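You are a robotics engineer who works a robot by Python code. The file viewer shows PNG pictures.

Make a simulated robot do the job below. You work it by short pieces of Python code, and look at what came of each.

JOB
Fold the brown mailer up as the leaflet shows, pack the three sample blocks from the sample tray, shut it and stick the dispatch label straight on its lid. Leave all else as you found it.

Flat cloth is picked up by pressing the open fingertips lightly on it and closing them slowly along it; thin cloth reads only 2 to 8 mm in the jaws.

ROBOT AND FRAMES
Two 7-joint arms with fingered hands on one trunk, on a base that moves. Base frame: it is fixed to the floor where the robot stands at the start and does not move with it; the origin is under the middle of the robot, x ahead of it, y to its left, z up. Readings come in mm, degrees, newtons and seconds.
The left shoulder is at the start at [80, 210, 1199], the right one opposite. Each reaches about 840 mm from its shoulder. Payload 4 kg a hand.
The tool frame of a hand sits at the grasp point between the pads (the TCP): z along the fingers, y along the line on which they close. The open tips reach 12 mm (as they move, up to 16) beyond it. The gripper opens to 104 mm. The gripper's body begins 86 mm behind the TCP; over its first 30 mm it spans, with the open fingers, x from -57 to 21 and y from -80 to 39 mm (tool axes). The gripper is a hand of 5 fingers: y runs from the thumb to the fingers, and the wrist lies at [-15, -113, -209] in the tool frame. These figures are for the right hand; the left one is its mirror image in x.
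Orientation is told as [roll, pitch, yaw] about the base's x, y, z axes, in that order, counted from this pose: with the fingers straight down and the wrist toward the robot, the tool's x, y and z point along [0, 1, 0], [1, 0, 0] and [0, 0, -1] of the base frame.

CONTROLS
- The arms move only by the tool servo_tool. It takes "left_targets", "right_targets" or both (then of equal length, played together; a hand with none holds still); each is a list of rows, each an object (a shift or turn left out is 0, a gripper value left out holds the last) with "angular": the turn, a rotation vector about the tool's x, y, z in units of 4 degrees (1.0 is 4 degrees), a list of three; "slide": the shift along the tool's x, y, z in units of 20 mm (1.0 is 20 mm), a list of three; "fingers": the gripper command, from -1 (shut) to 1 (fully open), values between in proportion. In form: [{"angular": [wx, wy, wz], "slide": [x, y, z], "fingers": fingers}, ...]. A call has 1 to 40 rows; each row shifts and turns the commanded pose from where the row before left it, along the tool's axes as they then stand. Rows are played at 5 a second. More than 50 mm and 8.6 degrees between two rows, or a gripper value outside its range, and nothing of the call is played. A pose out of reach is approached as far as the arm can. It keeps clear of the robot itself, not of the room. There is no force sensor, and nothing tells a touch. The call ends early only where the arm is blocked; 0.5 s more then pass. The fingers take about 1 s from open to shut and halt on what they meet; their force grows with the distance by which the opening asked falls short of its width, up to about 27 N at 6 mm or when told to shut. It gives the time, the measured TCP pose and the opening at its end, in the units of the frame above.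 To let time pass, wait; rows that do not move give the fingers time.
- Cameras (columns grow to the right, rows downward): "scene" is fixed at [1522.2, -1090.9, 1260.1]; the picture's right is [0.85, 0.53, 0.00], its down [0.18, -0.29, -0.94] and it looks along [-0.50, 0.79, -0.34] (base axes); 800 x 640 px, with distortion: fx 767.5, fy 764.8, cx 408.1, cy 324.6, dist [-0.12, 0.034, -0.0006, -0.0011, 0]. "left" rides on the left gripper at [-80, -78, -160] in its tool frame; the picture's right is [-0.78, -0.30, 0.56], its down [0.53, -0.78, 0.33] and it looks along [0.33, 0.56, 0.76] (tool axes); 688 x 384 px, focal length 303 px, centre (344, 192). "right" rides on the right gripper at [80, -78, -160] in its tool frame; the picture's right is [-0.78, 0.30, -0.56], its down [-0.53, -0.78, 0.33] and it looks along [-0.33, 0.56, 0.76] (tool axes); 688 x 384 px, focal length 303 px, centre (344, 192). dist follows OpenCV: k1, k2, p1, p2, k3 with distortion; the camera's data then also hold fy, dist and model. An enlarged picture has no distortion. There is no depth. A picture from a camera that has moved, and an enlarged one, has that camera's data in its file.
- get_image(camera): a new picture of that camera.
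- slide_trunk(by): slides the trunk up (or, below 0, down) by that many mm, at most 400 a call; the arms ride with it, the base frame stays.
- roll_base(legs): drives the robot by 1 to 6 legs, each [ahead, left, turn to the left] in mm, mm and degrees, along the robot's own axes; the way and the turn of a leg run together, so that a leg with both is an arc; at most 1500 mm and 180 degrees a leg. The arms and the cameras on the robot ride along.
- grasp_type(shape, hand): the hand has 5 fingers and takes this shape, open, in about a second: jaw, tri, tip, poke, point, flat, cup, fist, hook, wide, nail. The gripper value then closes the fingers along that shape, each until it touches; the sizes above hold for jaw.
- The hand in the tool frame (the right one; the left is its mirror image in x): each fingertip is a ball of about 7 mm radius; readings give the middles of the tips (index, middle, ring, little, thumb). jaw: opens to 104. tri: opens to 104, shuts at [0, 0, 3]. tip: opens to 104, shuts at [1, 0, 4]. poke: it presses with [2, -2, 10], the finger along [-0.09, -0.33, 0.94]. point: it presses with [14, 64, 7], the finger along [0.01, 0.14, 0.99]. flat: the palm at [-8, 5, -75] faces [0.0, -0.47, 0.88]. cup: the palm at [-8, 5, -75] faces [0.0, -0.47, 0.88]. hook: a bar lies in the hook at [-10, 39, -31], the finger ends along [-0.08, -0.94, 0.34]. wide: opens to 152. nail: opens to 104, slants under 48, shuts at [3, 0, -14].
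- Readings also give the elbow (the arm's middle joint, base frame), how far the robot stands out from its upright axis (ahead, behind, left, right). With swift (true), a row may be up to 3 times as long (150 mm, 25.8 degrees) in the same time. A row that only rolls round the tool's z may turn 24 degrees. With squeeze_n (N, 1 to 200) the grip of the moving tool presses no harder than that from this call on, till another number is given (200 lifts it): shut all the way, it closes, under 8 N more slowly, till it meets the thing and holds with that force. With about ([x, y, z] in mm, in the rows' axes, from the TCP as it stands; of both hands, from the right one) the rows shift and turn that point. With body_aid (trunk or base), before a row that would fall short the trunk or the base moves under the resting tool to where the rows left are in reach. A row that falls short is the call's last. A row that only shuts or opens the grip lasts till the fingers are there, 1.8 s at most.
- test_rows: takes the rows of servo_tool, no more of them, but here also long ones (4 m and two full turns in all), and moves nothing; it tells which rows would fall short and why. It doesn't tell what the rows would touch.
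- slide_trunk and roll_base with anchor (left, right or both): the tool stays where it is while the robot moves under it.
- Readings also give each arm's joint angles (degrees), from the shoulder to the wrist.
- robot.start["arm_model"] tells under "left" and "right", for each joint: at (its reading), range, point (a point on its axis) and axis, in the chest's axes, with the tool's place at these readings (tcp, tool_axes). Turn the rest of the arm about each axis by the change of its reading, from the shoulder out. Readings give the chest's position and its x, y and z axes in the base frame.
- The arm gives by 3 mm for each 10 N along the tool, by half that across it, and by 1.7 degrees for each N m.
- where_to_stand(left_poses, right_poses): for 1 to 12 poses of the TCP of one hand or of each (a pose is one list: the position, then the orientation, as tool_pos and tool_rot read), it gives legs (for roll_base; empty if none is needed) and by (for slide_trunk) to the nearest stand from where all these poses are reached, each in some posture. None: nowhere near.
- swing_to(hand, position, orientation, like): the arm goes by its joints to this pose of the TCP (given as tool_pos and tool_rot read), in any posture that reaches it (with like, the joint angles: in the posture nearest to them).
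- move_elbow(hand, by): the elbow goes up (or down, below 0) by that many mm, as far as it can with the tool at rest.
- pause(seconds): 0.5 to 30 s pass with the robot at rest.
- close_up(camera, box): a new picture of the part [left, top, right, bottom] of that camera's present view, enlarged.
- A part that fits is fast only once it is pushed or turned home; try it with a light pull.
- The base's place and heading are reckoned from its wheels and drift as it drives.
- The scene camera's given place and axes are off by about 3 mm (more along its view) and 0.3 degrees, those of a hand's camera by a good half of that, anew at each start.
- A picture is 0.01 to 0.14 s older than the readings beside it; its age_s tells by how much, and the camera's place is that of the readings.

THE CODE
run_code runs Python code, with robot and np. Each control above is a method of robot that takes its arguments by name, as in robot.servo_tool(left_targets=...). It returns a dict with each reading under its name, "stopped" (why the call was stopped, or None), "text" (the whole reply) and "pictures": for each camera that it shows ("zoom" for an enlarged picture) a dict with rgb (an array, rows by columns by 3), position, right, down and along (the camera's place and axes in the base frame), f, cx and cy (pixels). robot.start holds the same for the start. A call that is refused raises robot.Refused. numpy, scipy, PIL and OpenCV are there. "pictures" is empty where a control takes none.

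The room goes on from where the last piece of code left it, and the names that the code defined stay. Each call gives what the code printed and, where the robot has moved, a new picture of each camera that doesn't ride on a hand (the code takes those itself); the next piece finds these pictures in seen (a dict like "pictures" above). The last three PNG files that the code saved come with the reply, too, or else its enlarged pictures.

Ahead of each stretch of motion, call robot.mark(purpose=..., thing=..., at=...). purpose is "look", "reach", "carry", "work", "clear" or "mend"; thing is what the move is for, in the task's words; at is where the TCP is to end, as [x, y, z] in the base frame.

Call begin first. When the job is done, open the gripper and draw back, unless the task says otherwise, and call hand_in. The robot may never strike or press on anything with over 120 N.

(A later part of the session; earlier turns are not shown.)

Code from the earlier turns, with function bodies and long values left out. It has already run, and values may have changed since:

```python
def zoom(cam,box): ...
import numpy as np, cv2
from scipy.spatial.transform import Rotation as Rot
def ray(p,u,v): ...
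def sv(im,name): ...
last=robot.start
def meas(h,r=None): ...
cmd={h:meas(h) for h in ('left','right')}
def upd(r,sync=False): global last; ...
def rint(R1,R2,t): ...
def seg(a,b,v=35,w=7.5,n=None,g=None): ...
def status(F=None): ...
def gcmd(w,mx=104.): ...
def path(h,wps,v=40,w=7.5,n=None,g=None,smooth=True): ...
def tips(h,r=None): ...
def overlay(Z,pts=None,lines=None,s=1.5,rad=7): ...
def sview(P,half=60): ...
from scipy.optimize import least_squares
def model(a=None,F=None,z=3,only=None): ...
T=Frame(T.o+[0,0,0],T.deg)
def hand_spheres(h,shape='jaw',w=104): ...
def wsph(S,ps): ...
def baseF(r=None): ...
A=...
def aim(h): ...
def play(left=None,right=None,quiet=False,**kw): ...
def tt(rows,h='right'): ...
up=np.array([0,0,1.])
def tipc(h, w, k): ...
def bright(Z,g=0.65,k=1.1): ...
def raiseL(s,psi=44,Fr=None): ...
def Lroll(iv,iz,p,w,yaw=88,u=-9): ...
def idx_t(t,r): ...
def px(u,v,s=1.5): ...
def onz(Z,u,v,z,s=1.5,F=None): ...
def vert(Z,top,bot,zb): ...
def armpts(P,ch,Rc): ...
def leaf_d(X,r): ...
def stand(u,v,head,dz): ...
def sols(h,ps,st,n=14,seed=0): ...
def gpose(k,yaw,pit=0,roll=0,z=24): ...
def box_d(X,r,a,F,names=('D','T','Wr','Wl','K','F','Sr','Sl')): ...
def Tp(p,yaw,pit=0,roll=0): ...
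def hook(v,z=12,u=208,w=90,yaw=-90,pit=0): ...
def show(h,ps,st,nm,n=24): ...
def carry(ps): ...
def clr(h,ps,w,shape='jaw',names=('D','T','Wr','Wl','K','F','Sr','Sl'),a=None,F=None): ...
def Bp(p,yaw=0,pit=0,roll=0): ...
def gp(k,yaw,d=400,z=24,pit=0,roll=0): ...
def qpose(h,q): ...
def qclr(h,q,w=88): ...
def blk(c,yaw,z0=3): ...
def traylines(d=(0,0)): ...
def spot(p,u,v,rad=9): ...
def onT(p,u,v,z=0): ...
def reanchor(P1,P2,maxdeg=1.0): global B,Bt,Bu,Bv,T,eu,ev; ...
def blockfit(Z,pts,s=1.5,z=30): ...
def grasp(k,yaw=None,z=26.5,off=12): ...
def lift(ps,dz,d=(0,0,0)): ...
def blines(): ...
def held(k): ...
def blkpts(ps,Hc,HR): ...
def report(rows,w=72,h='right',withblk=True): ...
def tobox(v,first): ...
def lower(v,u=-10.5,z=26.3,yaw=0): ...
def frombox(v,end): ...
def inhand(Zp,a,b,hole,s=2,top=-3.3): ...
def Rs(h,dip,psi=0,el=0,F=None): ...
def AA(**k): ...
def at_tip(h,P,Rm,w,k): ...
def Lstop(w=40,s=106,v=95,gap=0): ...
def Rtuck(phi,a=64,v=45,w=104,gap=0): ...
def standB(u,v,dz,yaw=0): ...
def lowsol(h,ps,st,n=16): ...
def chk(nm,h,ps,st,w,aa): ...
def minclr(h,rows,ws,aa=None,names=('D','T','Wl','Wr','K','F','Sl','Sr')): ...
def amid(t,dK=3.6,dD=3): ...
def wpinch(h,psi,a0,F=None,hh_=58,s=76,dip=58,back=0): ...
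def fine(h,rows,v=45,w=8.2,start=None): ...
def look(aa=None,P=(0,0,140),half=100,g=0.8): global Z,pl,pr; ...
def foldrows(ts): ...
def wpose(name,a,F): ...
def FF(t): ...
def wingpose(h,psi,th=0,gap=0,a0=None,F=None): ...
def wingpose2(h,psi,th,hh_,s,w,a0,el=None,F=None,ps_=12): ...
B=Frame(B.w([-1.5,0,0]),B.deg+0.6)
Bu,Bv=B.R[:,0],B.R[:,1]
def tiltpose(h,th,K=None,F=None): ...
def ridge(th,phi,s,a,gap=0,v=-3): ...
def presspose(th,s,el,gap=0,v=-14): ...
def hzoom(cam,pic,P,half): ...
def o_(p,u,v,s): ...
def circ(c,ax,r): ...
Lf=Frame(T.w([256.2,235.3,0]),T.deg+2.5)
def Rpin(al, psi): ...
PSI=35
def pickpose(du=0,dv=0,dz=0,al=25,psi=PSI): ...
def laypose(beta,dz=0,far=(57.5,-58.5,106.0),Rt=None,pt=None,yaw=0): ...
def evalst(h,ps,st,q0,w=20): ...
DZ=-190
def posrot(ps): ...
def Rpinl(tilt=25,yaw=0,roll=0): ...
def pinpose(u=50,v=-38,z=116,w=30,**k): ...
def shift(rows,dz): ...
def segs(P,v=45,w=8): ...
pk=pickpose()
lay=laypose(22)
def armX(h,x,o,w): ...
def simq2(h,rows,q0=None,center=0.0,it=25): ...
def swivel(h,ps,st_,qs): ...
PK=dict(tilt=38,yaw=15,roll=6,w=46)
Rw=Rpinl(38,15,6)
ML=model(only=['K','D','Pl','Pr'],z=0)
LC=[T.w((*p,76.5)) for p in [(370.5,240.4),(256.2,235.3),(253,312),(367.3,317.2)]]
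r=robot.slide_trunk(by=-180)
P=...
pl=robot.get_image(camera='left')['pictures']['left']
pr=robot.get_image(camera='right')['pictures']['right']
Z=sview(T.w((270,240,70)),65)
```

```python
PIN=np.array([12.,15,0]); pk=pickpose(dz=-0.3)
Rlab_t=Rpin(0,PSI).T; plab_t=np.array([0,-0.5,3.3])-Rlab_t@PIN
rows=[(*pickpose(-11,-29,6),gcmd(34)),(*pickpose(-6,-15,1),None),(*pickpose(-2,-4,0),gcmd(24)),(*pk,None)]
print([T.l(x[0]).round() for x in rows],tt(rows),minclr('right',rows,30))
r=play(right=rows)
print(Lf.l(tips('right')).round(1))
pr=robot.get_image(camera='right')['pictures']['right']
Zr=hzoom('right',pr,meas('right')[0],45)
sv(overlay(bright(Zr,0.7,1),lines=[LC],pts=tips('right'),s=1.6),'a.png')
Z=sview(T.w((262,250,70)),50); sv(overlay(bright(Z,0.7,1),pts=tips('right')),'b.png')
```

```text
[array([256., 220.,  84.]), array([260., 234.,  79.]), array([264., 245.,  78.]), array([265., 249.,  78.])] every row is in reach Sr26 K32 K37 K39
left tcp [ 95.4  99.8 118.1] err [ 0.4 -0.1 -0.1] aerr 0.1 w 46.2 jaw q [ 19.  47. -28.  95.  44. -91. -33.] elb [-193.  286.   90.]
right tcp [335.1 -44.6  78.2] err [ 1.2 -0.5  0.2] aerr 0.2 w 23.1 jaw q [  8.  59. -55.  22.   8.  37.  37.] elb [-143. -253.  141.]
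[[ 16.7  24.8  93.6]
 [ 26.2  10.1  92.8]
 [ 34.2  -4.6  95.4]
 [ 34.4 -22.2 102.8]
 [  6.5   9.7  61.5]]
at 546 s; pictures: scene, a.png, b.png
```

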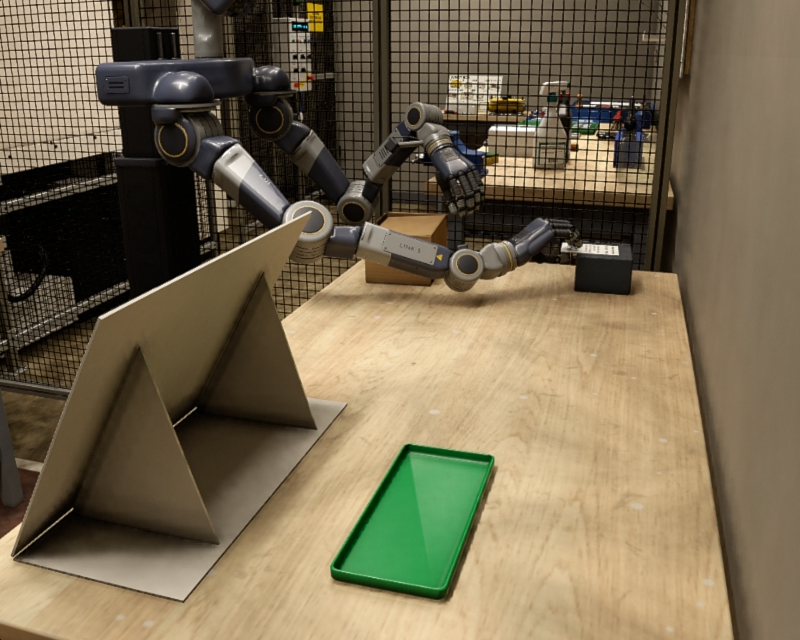

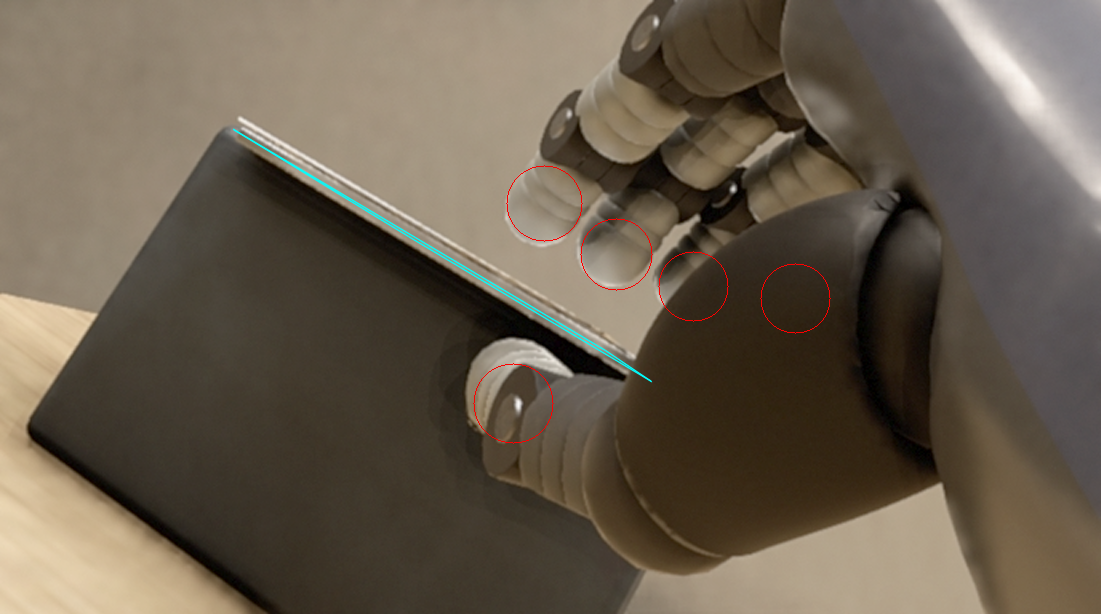

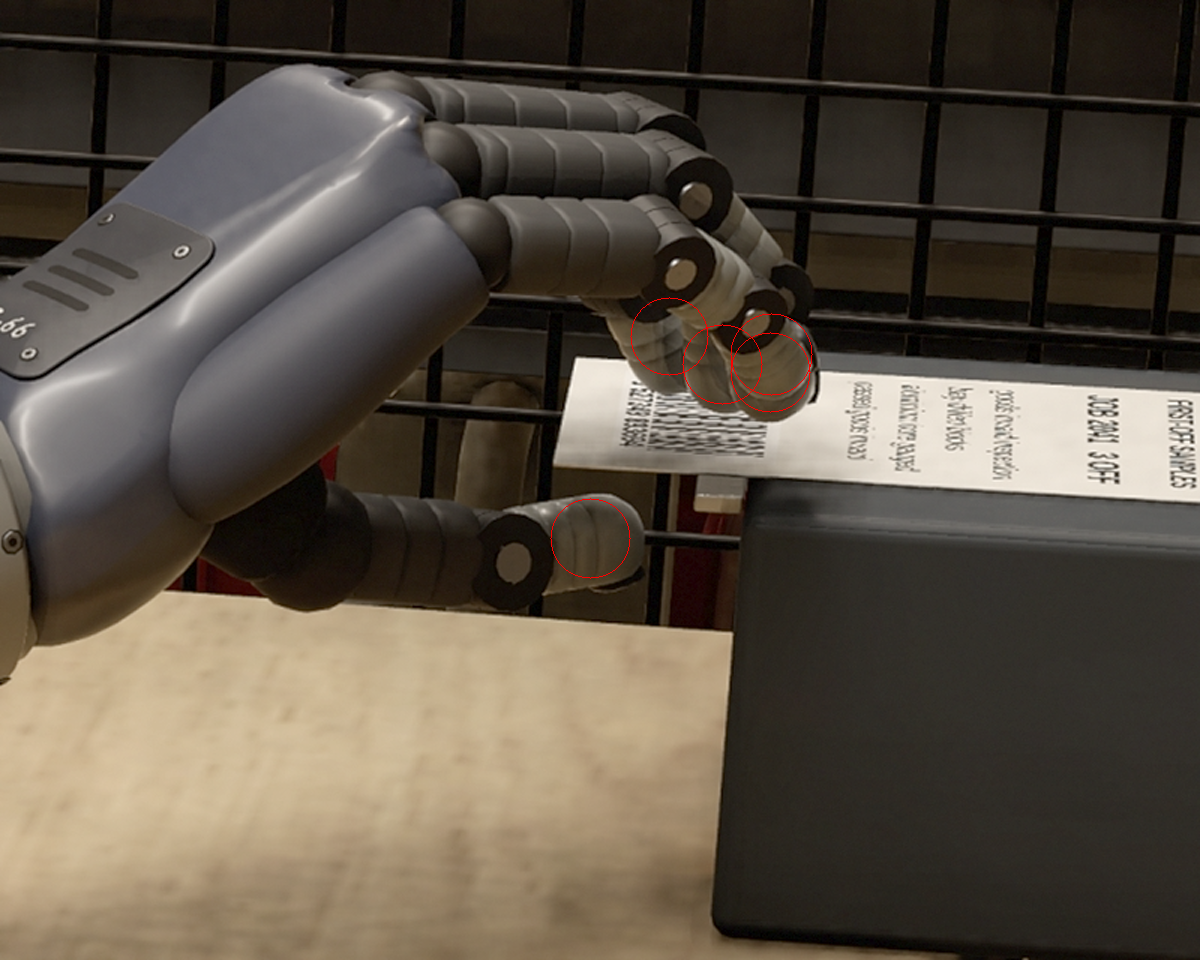

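```python
r=play(right=[(*pk,-1.0)],squeeze_n=12)
print(Lf.l(tips('right')).round(1), last['right_fingertips'])
pr=robot.get_image(camera='right')['pictures']['right']
Zr=hzoom('right',pr,meas('right')[0],55)
sv(overlay(bright(Zr,0.7,1),lines=[LC],s=1.6),'a.png')
Z=sview(T.w((290,260,70)),65); sv(overlay(bright(Z,0.7,1),lines=[LC]),'b.png')
```

```text
left tcp [ 95.2  99.9 118.1] err [ 0.2 -0.  -0.1] aerr 0.0 w 46.2 jaw q [ 18.  47. -28.  95.  44. -91. -33.] elb [-193.  286.   90.]
right tcp [334.7 -43.4  79.2] err [0.9 0.7 1.2] aerr 0.3 w 2.5 jaw q [  7.  59. -54.  22.   8.  37.  37.] elb [-143. -253.  141.]
[[ 11.8  21.4  84.3]
 [ 22.2   8.6  84.6]
 [ 27.7  -6.4  82.7]
 [ 29.1 -26.1  89.3]
 [  9.3  13.6  73.3]] [[5.2, 6.8, 2.5], [-11.3, 7.5, 3.5], [-26.7, 4.0, 0.5], [-43.6, 5.7, -11.5], [0.3, -5.9, 1.2]]
at 548 s; pictures: scene, a.png, b.png
```

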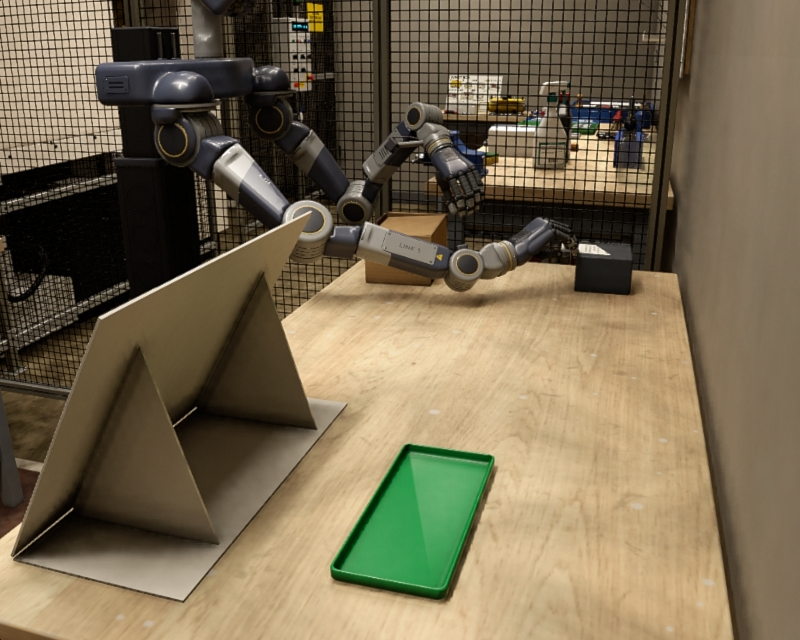

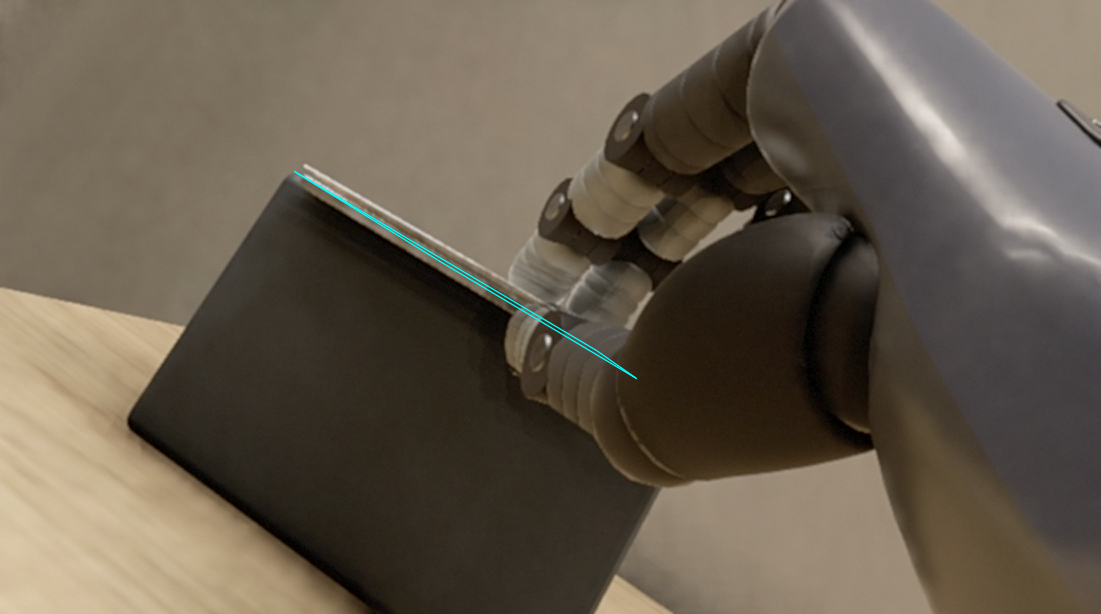

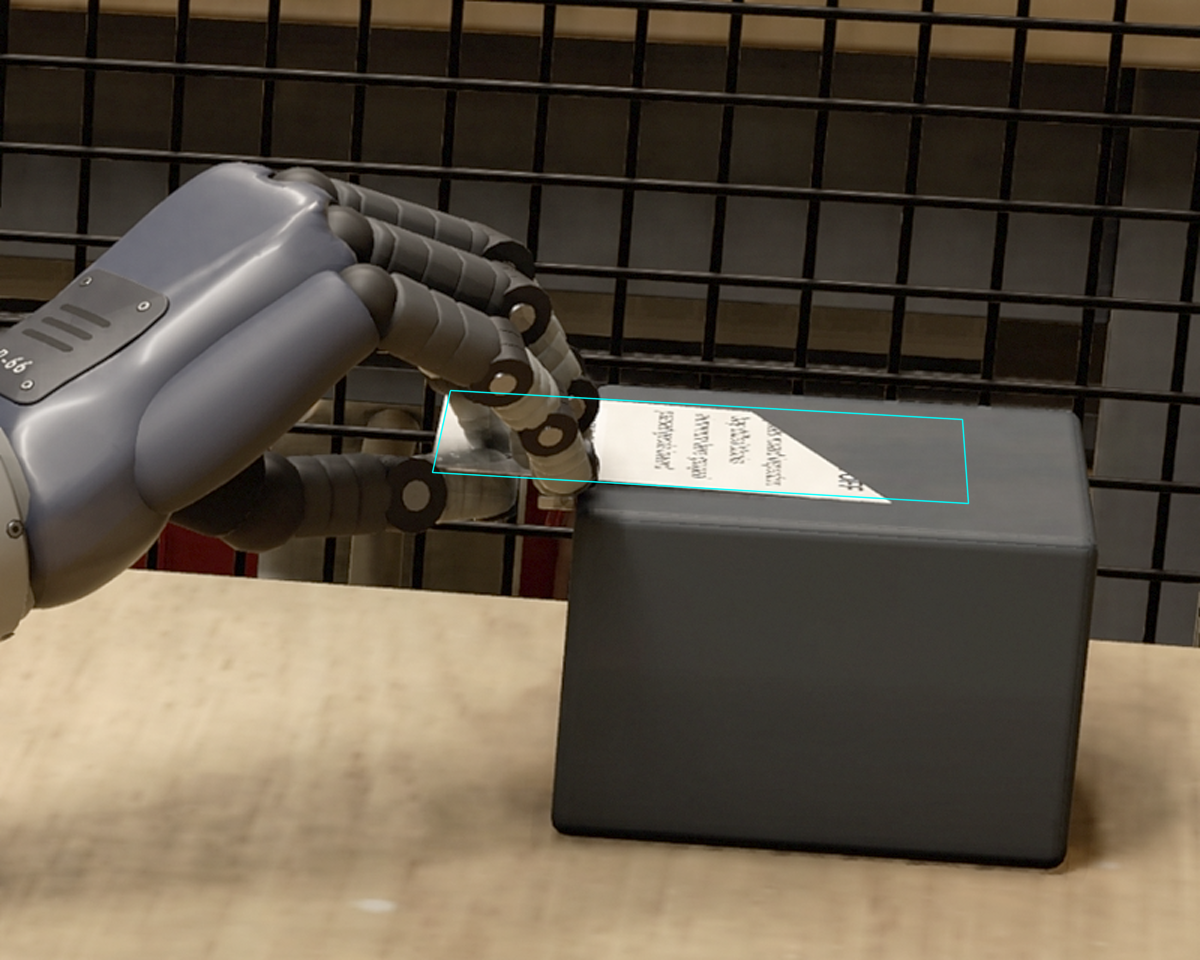

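```python
rows=[(*pickpose(du,0,dz,al),None) for dz,al,du in [(5,24,-2),(13,22.5,-4),(26,20,-8),(45,18,-13),(70,17,-20)]]
print(tt(rows),minclr('right',rows,3))
robot.mark(purpose='carry',thing='dispatch label to the mailer lid',at=[float(x) for x in lay[0]])
r=play(right=rows)
print(last['right_fingertips'])
pr=robot.get_image(camera='right')['pictures']['right']; pl=robot.get_image(camera='left')['pictures']['left']
def labc(ps,Rt=None,pt=None):
    Rt=Rlab_t if Rt is None else Rt; pt=plab_t if pt is None else pt
    return [ps[0]+ps[1]@(pt+Rt@np.array([u,v,0.])) for u,v in [(114.3,0),(0,0),(0,77),(114.3,77)]]
LH=labc(meas('right'))
sv(np.vstack([overlay(bright(pl,0.8,1),lines=[LH],s=1.5),overlay(bright(pr,0.8,1),lines=[LH],s=1.5)]),'a.png')
Z=sview(T.w((285,260,110)),75); sv(overlay(bright(Z,0.7,1),lines=[LH]),'b.png')
```

```text
every row is in reach K37 K35 K32 K27 K22
left tcp [ 95.1  99.7 118.1] err [ 0.1 -0.2 -0.1] aerr 0.0 w 46.2 jaw q [ 18.  47. -28.  95.  44. -91. -33.] elb [-193.  286.   90.]
right tcp [312.8 -43.  146.2] err [-0.9  0.5 -1.7] aerr 0.2 w 2.1 jaw q [ 14.  54. -52.  40.   9.  31.  33.] elb [-161. -282.  120.]
[[6.5, 6.9, 2.8], [-10.7, 6.4, 2.6], [-27.0, 1.8, -0.5], [-43.6, 5.7, -11.5], [0.0, -3.7, 0.7]]
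at 550 s; pictures: scene, a.png, b.png
```

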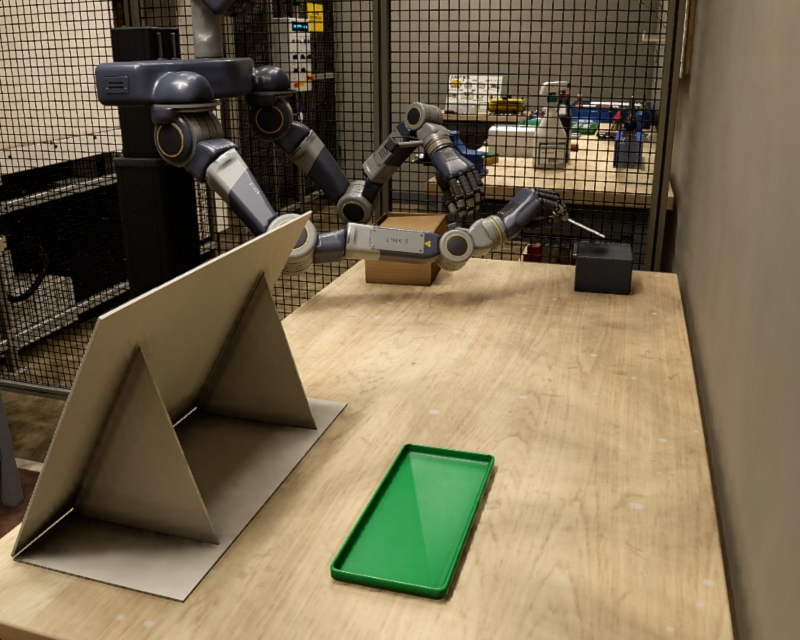

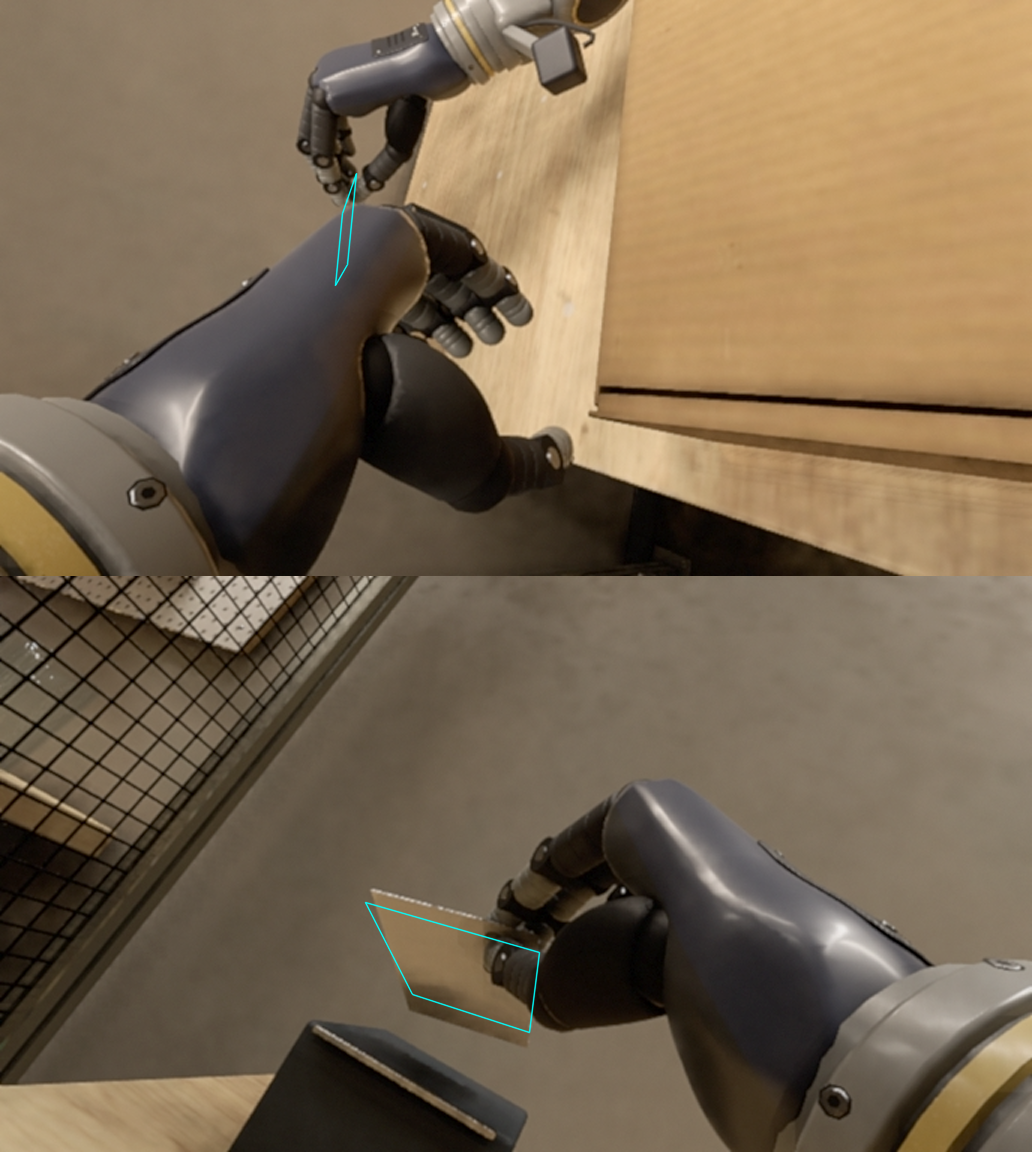

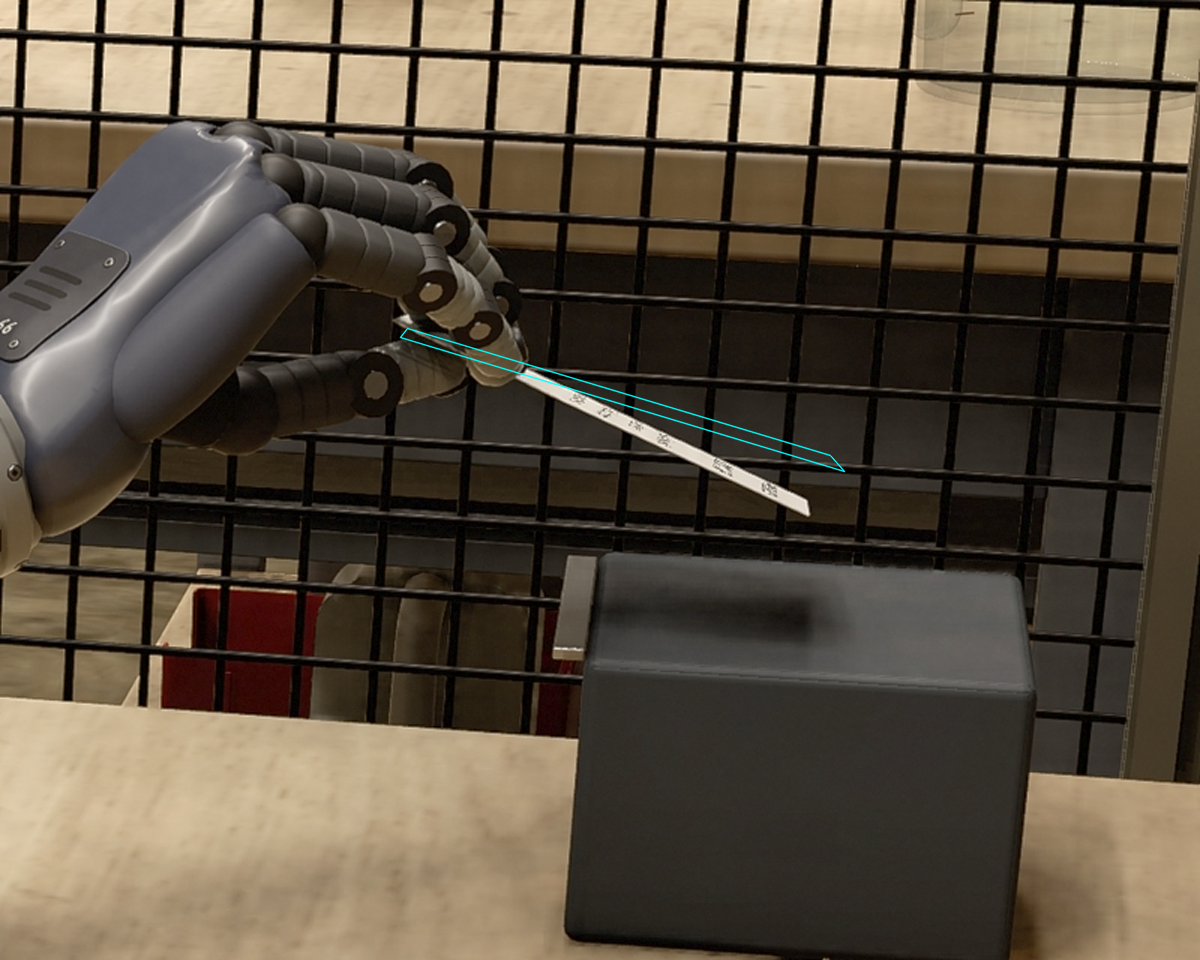

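```python
ZhR=zoom('right',[185,185,425,319])
sv(overlay(bright(ZhR,0.6,1),s=2),'a.png')
ZhS=sview(T.w((282,270,125)),45); sv(overlay(bright(ZhS,0.7,1)),'b.png')
```

```text
at 550 s; pictures: a.png, b.png
```

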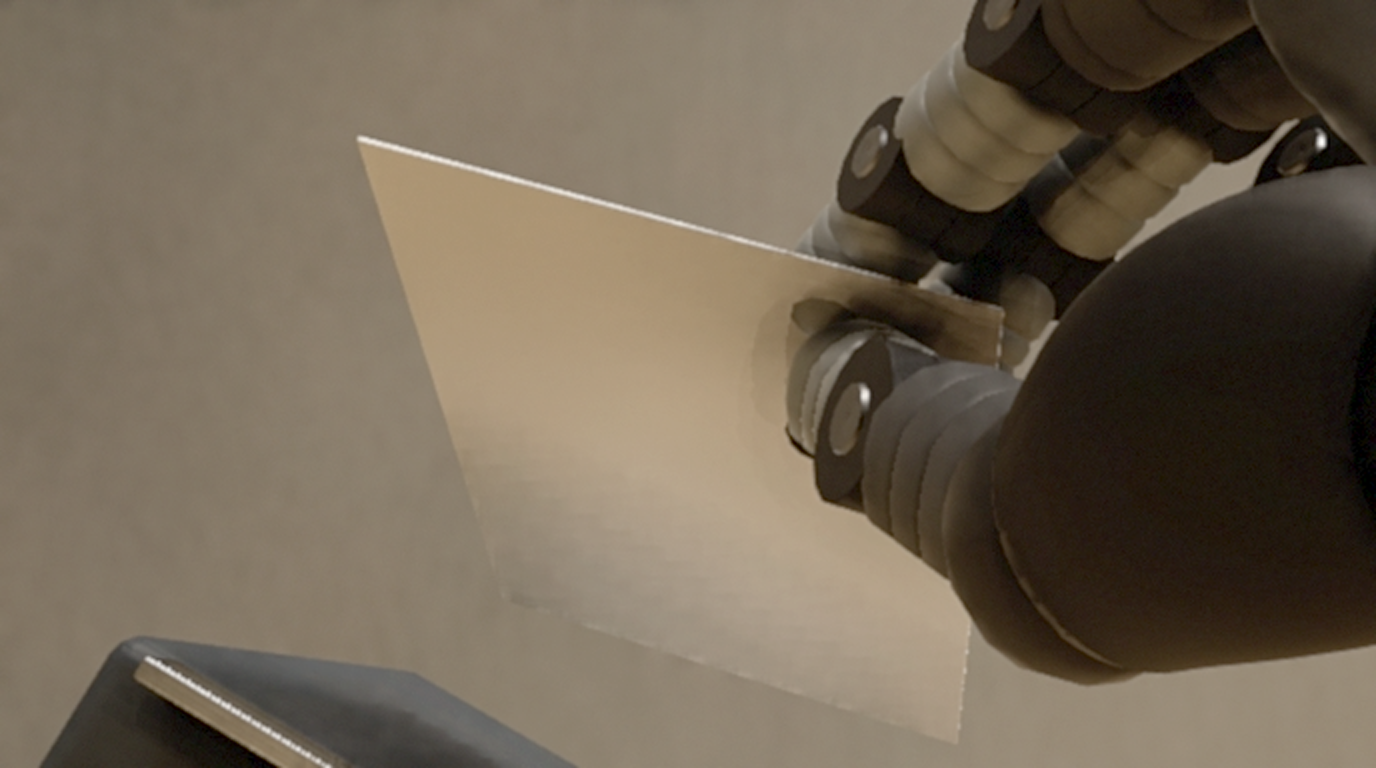

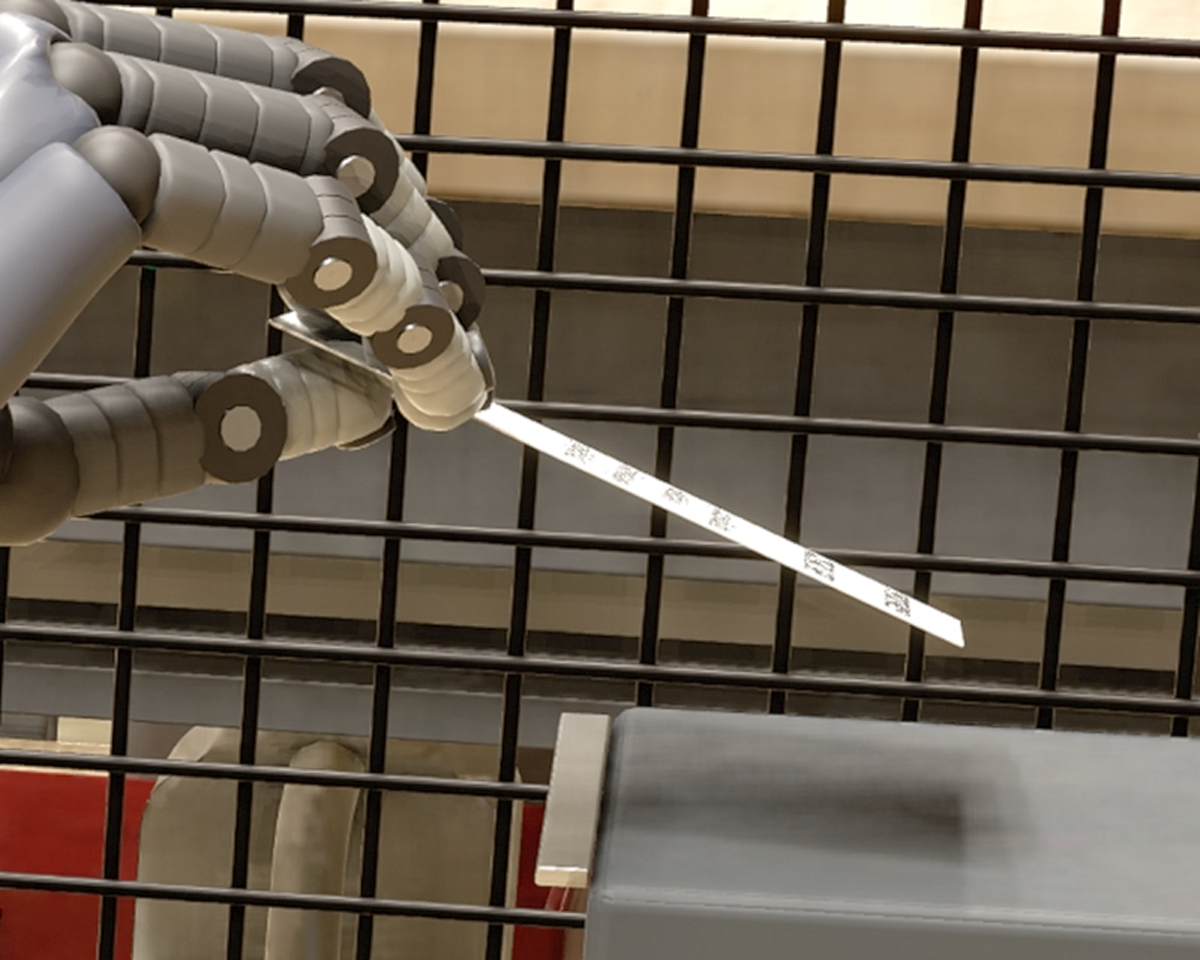

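```python
LCOR={'nr':(0,0),'nl':(0,77),'fr':(114.3,0),'fl':(114.3,77)}
def fitlab(obs,wts=None,ps=None,R0=None,p0=None):
    ps=ps or meas('right'); R0=Rlab_t if R0 is None else R0; p0=plab_t if p0 is None else p0
    def un(x): return Rot.from_rotvec(np.radians(x[3:])).as_matrix()@R0,p0+x[:3]
    def f(x):
        Rt,pt=un(x); e=[]
        for i,(p,u,v,k) in enumerate(obs):
            X=ps[0]+ps[1]@(pt+Rt@np.array([*LCOR[k],0.])); o,d=ray(p,u,v); w=X-o; e+=list((w-d*(w@d))*(wts[i] if wts else 1))
        return np.array(e)
    s=least_squares(f,np.zeros(6)); Rt,pt=un(s.x); print('dx',s.x.round(1),'res',np.linalg.norm(s.fun.reshape(-1,3),axis=1).round(1))
    return Rt,pt
oR=[(*o_(ZhR,358,139,2),'nl'),(*o_(ZhR,1004,311,2),'nr'),(*o_(ZhR,958,744,2),'fr'),(*o_(ZhR,503,600,2),'fl')]
oS=[(*o_(ZhS,269,322,1.5),'nr'),(*o_(ZhS,964,646,1.5),'fr'),(*o_(ZhS,959,621,1.5),'fl')]
Rt1,pt1=fitlab(oR); Rt2,pt2=fitlab(oR+oS,wts=[1]*4+[0.5]*3)
for Rt,pt in ((Rt1,pt1),(Rt2,pt2)):
    print(T.l(np.array(labc(meas('right'),Rt,pt))).round(1).tolist(), 'pinch in label',(Rt.T@(np.array([0,0,2.])-pt)).round(1))
Rlab_t,plab_t=Rt2,pt2
for be in (18,22,26,30):
    ps=laypose(be); print(be,B.l(ps[0]).round(1),'tool z',(B.R.T@ps[1][:,2]).round(2),'wrist',B.l(ps[0]+ps[1]@np.array([-15,-113,-209.])).round(),clr('right',ps,0,names=('D','F','Sr')),clr('right',ps,16,names=('D','F','Sr')))
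```

```text
dx [ 1.1  7.5  0.7  7.  -1.9  4.9] res [0. 0. 0. 0.]
dx [ 2.3  5.5 -2.2  6.6 -1.8  5. ] res [0.8 0.6 0.9 0.4 1.1 0.9 1.1]
[[343.4, 233.9, 114.2], [237.5, 238.0, 157.1], [234.9, 313.7, 143.3], [340.8, 309.6, 100.4]] pinch in label [11.5 13.3 -5.3]
[[340.2, 232.9, 113.7], [234.2, 236.9, 156.1], [231.6, 312.6, 142.7], [337.7, 308.7, 100.3]] pinch in label [14.2 14.1 -3. ]
18 [-40.2 -45.6 134.3] tool z [ 0.8  0.6 -0.1] wrist [-215. -183.   50.] {'D': 2, 'F': -7, 'Sr': 26} {'D': 0, 'F': -9, 'Sr': 26}
22 [-38.  -45.6 141.1] tool z [ 0.8  0.6 -0.2] wrist [-218. -183.   69.] {'D': 9, 'F': 2, 'Sr': 28} {'D': 7, 'F': 0, 'Sr': 28}
26 [-35.3 -45.6 147.6] tool z [ 0.8  0.6 -0.2] wrist [-220. -183.   89.] {'D': 17, 'F': 11, 'Sr': 30} {'D': 15, 'F': 9, 'Sr': 30}
30 [-32.2 -45.6 154. ] tool z [ 0.7  0.6 -0.3] wrist [-221. -183.  108.] {'D': 25, 'F': 20, 'Sr': 34} {'D': 23, 'F': 18, 'Sr': 34}
at 550 s; pictures: none, as the robot has not moved
```

```python
BE=25
lay=laypose(BE); lay_hi=laypose(BE,dz=22)
c=cmd['right']
w1=(c[0]+up*45-Bu*12,rint(c[1],lay[1],0.4)); w2=(B.w((215,-46,208)),lay[1]); w3=(B.w((40,-46,200)),lay[1])
rr=path('right',[w1,w2,w3,lay_hi],v=42,w=7)
n=len(rr)
cL=cmd['left']; wait=pinpose(u=50,v=48,z=135,**PK)
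ll=path('left',[(cL[0]+up*22,rint(cL[1],wait[1],0.3)),wait],n=n,v=45,w=8)
print(n,tt(rr),tt(ll,'left'))
sr=simq2('right',rr,center=0.03); sl=simq2('left',ll,center=0.03)
for a,b,oa,ob in zip(rr,ll,sr,sl):
    Xa,ra=armX('right',a,oa,3); Xb,rb=armX('left',b,ob,46)
    LHc=np.array(labc(a)); g=np.array([LHc[1]+(LHc[0]-LHc[1])*s+(LHc[2]-LHc[1])*t for s in np.linspace(0,1,8) for t in (0,.5,1)])
    d=(np.linalg.norm(Xa[:,None]-Xb[None],axis=2)-ra[:,None]-rb[None]).min(); dl=(np.linalg.norm(g[:,None]-Xb[None],axis=2)-rb[None]).min()
    Q=T.l(Xa); dt=(np.where(Q[:,0]>-201,Q[:,2],np.hypot(Q[:,0]+201,np.maximum(Q[:,2],0)))-ra).min()
    print(oa[0].round(),round(oa[1]),'Relb',T.l(oa[2][3]).round(),'Lelb',T.l(ob[2][3]).round(),'arms %d lab-L %d'%(d,dl),'box R %d L %d tab %d labz %d'%(box_d(Xa,ra,A,B),box_d(Xb,rb,A,B),dt,B.l(LHc)[:,2].min()))
print(sl[-1][0].round())
```

```text
10 every row is in reach every row is in reach
[ 17.  55. -52.  47.   9.  26.  37.] 0 Relb [-211.  -35.  124.] Lelb [-277.  546.   96.] arms 106 lab-L 165 box R 37 L 17 tab 69 labz 141
[ 22.  50. -53.  60.   9.  20.  38.] 0 Relb [-234.  -51.  104.] Lelb [-274.  552.  102.] arms 110 lab-L 136 box R 32 L 23 tab 54 labz 155
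[ 28.  44. -55.  71.   9.  16.  38.] 0 Relb [-263.  -63.   84.] Lelb [-270.  559.  109.] arms 118 lab-L 102 box R 32 L 30 tab 47 labz 164
[ 34.  39. -59.  82.   7.  12.  38.] 0 Relb [-293.  -71.   66.] Lelb [-272.  564.  110.] arms 106 lab-L 76 box R 26 L 28 tab 45 labz 166
[ 41.  33. -64.  91.   5.   9.  38.] 0 Relb [-326.  -77.   51.] Lelb [-274.  569.  111.] arms 87 lab-L 50 box R 24 L 27 tab 45 labz 165
[ 51.  29. -73.  99.   3.   8.  38.] 0 Relb [-360.  -82.   40.] Lelb [-275.  574.  113.] arms 72 lab-L 31 box R 23 L 27 tab 53 labz 163
[ 64.  25. -85. 107.  -0.   6.  38.] 0 Relb [-396.  -85.   33.] Lelb [-276.  580.  116.] arms 62 lab-L 14 box R 21 L 24 tab 67 labz 161
[  82.   22. -103.  114.   -2.    7.   37.] 0 Relb [-436.  -88.   31.] Lelb [-276.  585.  119.] arms 56 lab-L 4 box R 23 L 23 tab 82 labz 158
[ 104.   23. -126.  118.    1.   11.   30.] 0 Relb [-480.  -91.   35.] Lelb [-276.  590.  123.] arms 51 lab-L 5 box R 32 L 23 tab 75 labz 143
[ 107.   33. -138.  121.   36.   19.   -6.] 3 Relb [-493. -135.   62.] Lelb [-276.  595.  127.] arms 57 lab-L 13 box R 28 L 23 tab 77 labz 127
[ 28.  56. -55. 112.  41. -88. -35.]
at 550 s; pictures: scene
```

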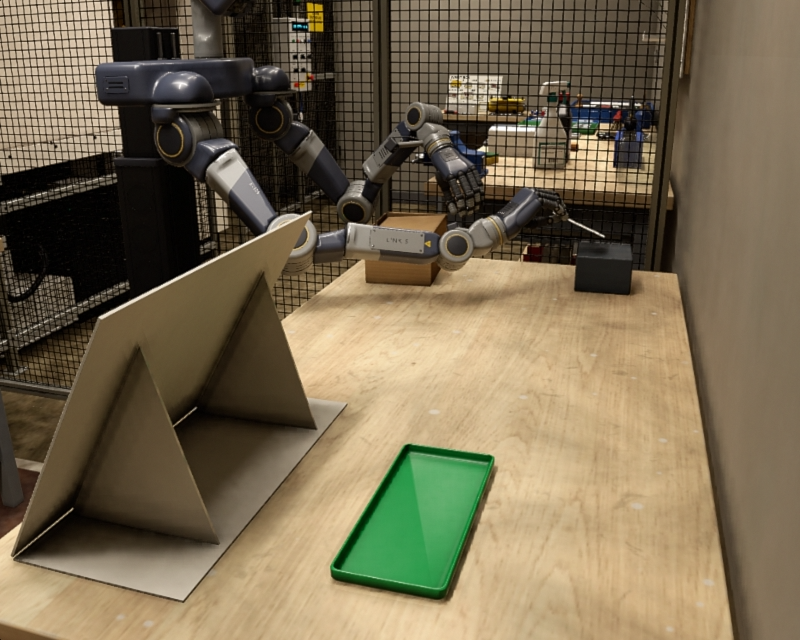

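```python
print((B.R.T@cmd['left'][1]).round(2)); print(B.l(tips('left')).round(1))
wd=[(lay[0]+B.R@np.array(d),lay[1]) for d in [(-10,-4,2),(-25,-12,6),(-40,-25,20),(-50,-50,45)]]
test=rr+seg(lay_hi,lay,n=2)+[(x[0],x[1],None) for x in wd]
print(tt(test))
def pin2(P,Rm,w=46): return at_tip('left',B.w(P),Rm,w,0)
for nm,Rm in (('now',cmd['left'][1]),('half',rint(cmd['left'][1],Rw,0.5)),('Rw',Rw)):
    pp=pin2((50,-25,116),Rm); ll=path('left',[(cL[0]+up*18-Bv*20,rint(cL[1],Rm,0.25)),(pp[0]+up*18+Bu*8,Rm),pp],v=35,w=7)
    sl=simq2('left',ll,center=0.03)
    LHc=np.array(labc(lay)); g=np.array([LHc[1]+(LHc[0]-LHc[1])*s+(LHc[2]-LHc[1])*t for s in np.linspace(0,1,24) for t in np.linspace(0,1,16)])
    Xb,rb=wsph(hand_spheres('left','jaw',46),pp); dd=(np.linalg.norm(g[:,None]-Xb[None],axis=2)-rb[None]).min(0)
    Xa,ra=wsph(hand_spheres('right','jaw',16),lay)
    print(nm,[B.l(pp[0]+Rm@tipc('left',46,k)).round().tolist() for k in (0,1,4)],'elb',[int(T.l(o[2][3])[1]) for o in sl],sl[-1][0].round(),'label',np.sort(dd)[:5].round(),'hands %d'%(np.linalg.norm(Xa[:,None]-Xb[None],axis=2)-ra[:,None]-rb[None]).min())
```

```text
[[ 0.8  0.5  0.2]
 [ 0.5 -0.8  0. ]
 [ 0.2  0.1 -1. ]]
[[107.1  70.2 117.1]
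 [120.2  80.2 120.7]
 [132.6  87.1 128.2]
 [144.6  94.4 143.5]
 [ 78.9 126.3 111.8]]
every row is in reach
now [[50.0, -25.0, 116.0], [64.0, -16.0, 119.0], [23.0, 30.0, 110.0]] elb [536, 529, 522, 520] [ 12.  47. -40. 103.  37. -89. -14.] label [-0.  4.  5.  5.  7.] hands 44
half [[50.0, -25.0, 116.0], [64.0, -19.0, 123.0], [32.0, 33.0, 118.0]] elb [537, 532, 525, 524] [ 12.  49. -46. 104.  33. -89. -23.] label [-0.  3.  7.  7.  7.] hands 28
Rw [[50.0, -25.0, 116.0], [64.0, -22.0, 126.0], [39.0, 34.0, 126.0]] elb [541, 541, 540, 537, 534, 536] [ 13.  53. -54. 106.  30. -88. -30.] label [-0.  2.  3.  8. 11.] hands 9
at 550 s; pictures: scene
```

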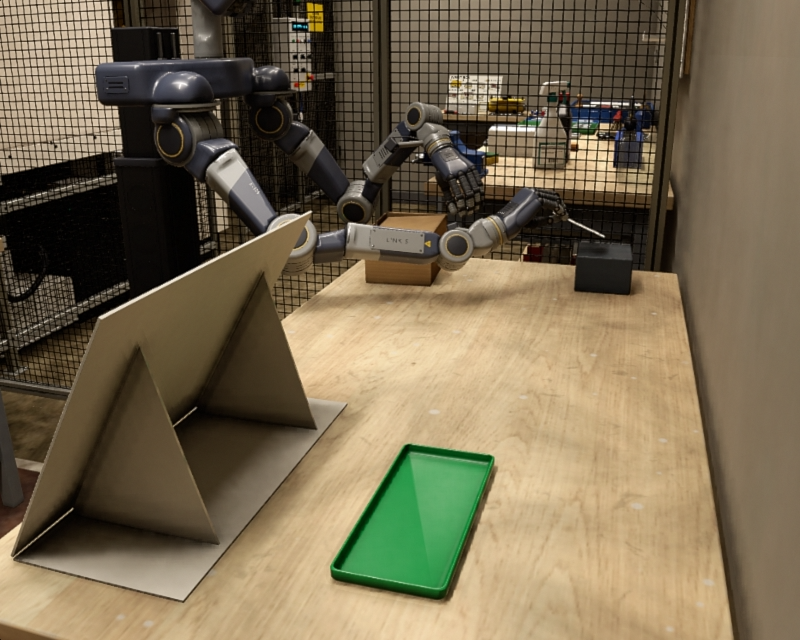

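```python
w1=(c[0]+up*50-Bu*10,rint(c[1],lay[1],0.4)); w2=(B.w((215,-46,214)),lay[1]); w3=(B.w((40,-46,206)),lay[1])
rr=path('right',[w1,w2,w3,lay_hi],v=38,w=7); print(len(rr),tt(rr))
robot.mark(purpose='carry',thing='dispatch label to the mailer lid',at=[float(x) for x in lay[0]])
r=play(right=rr)
def look2(P=(0,-20,120),half=75,lines=None):
    global pl,pr,Z
    pl=robot.get_image(camera='left')['pictures']['left']; pr=robot.get_image(camera='right')['pictures']['right']
    L=lines if lines is not None else [labc(meas('right'))]+model(only=['D'],z=0)
    sv(np.vstack([overlay(bright(pl,0.8,1),lines=L,s=1.5),overlay(bright(pr,0.8,1),lines=L,s=1.5)]),'a.png')
    Z=sview(B.w(P),half); sv(overlay(bright(Z,0.8,1),lines=L),'b.png')
look2()
```

```text
11 every row is in reach
left tcp [ 95.2  99.5 118. ] err [ 0.2 -0.4 -0.2] aerr 0.0 w 46.2 jaw q [ 18.  47. -28.  94.  44. -91. -33.] elb [-193.  286.   90.]
right tcp [-37.5 -46.2 167.6] err [-1.5 -0.6 -0.4] aerr 0.1 w 2.3 jaw q [ 107.   34. -138.  121.   39.   20.   -9.] elb [-452. -370.   65.]
at 553 s; pictures: scene, a.png, b.png
```

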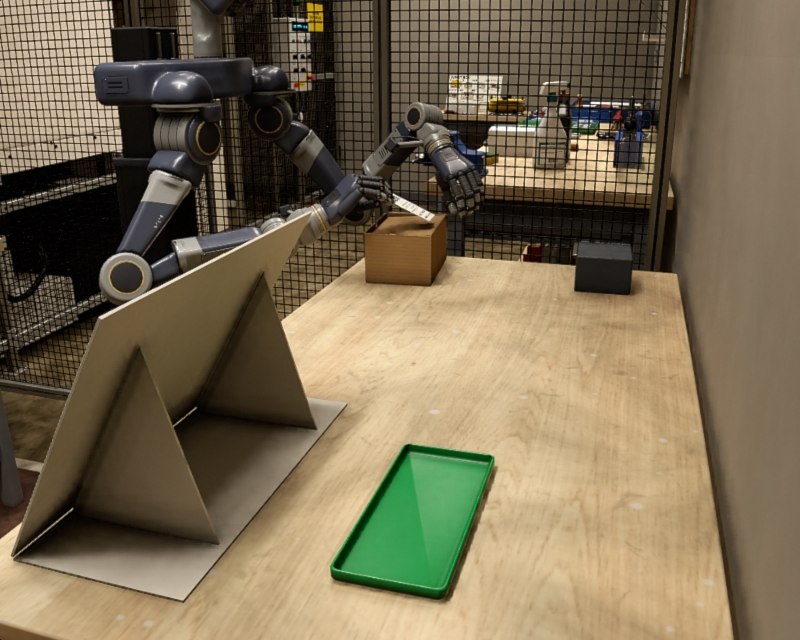

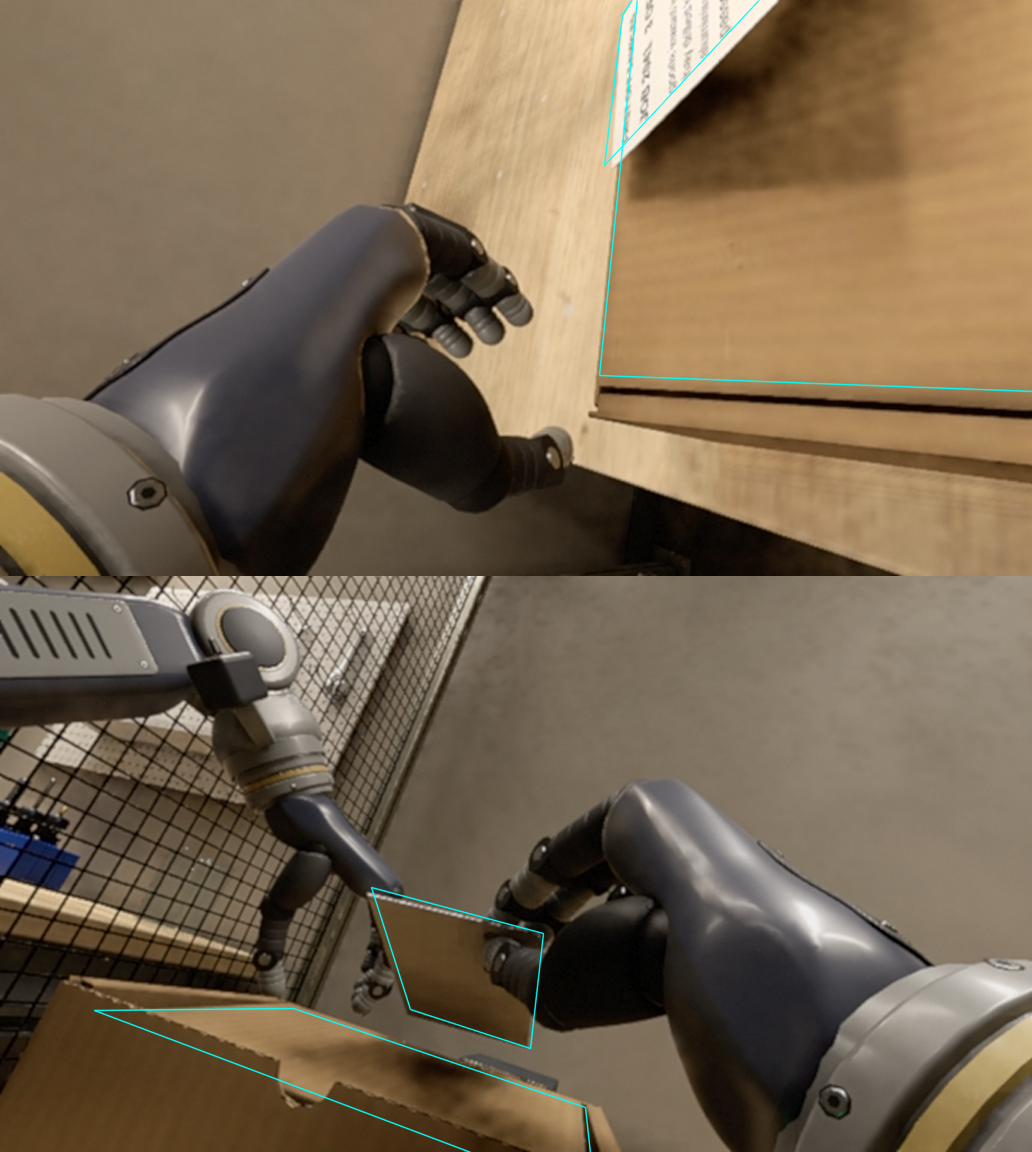

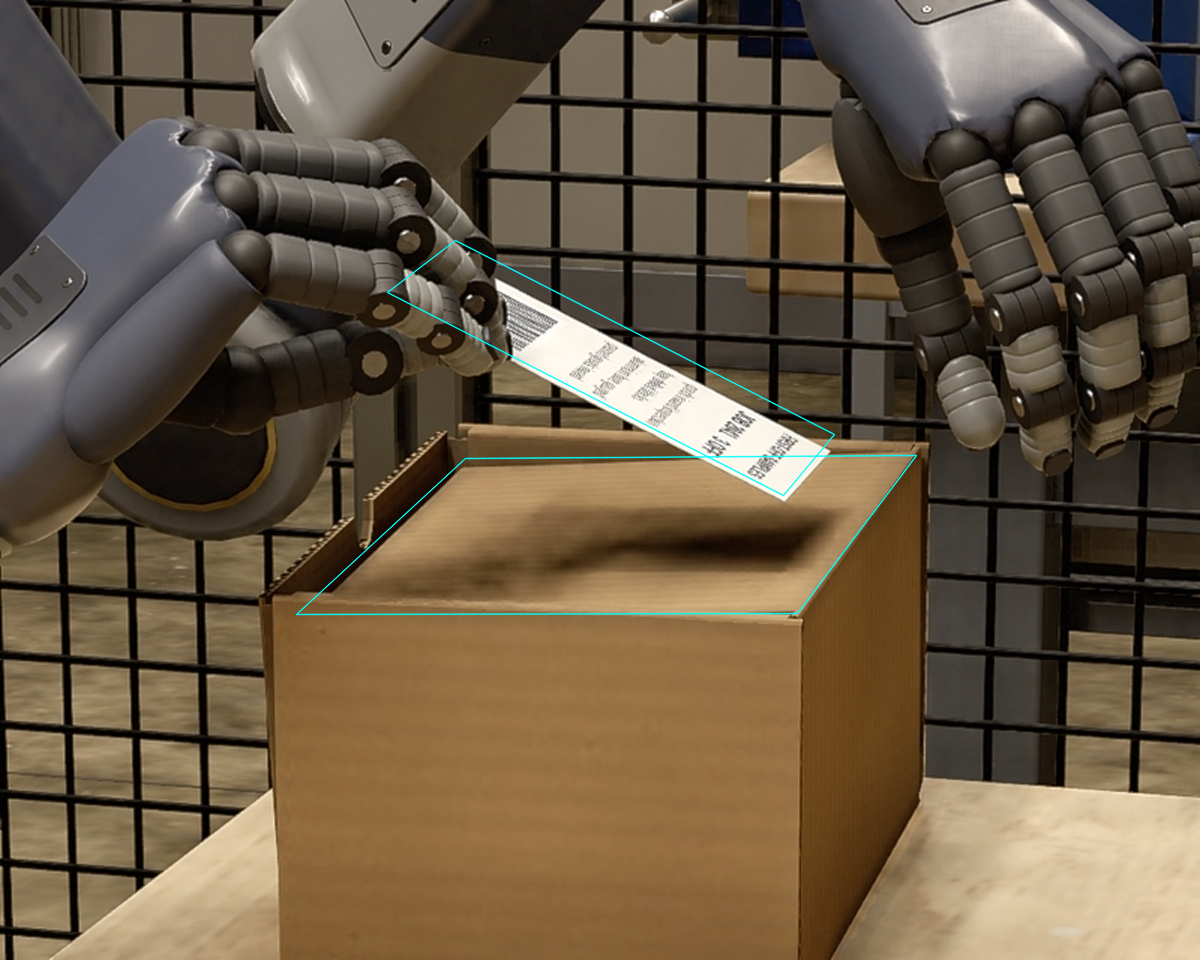

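```python
ZhR=zoom('right',[185,185,425,319]); ZhL=zoom('left',[370,0,688,178]); ZhL2=zoom('left',[370,150,688,328]); ZhS=Z
sv(overlay(bright(ZhR,0.6,1),s=2),'a.png')
sv(np.vstack([overlay(bright(ZhL,0.8,1),s=1.5),overlay(bright(ZhL2,0.8,1),s=1.5)]),'b.png')
sv(overlay(bright(ZhS,0.8,1),s=1.5),'c.png')
```

```text
at 553 s; pictures: a.png, b.png, c.png
```

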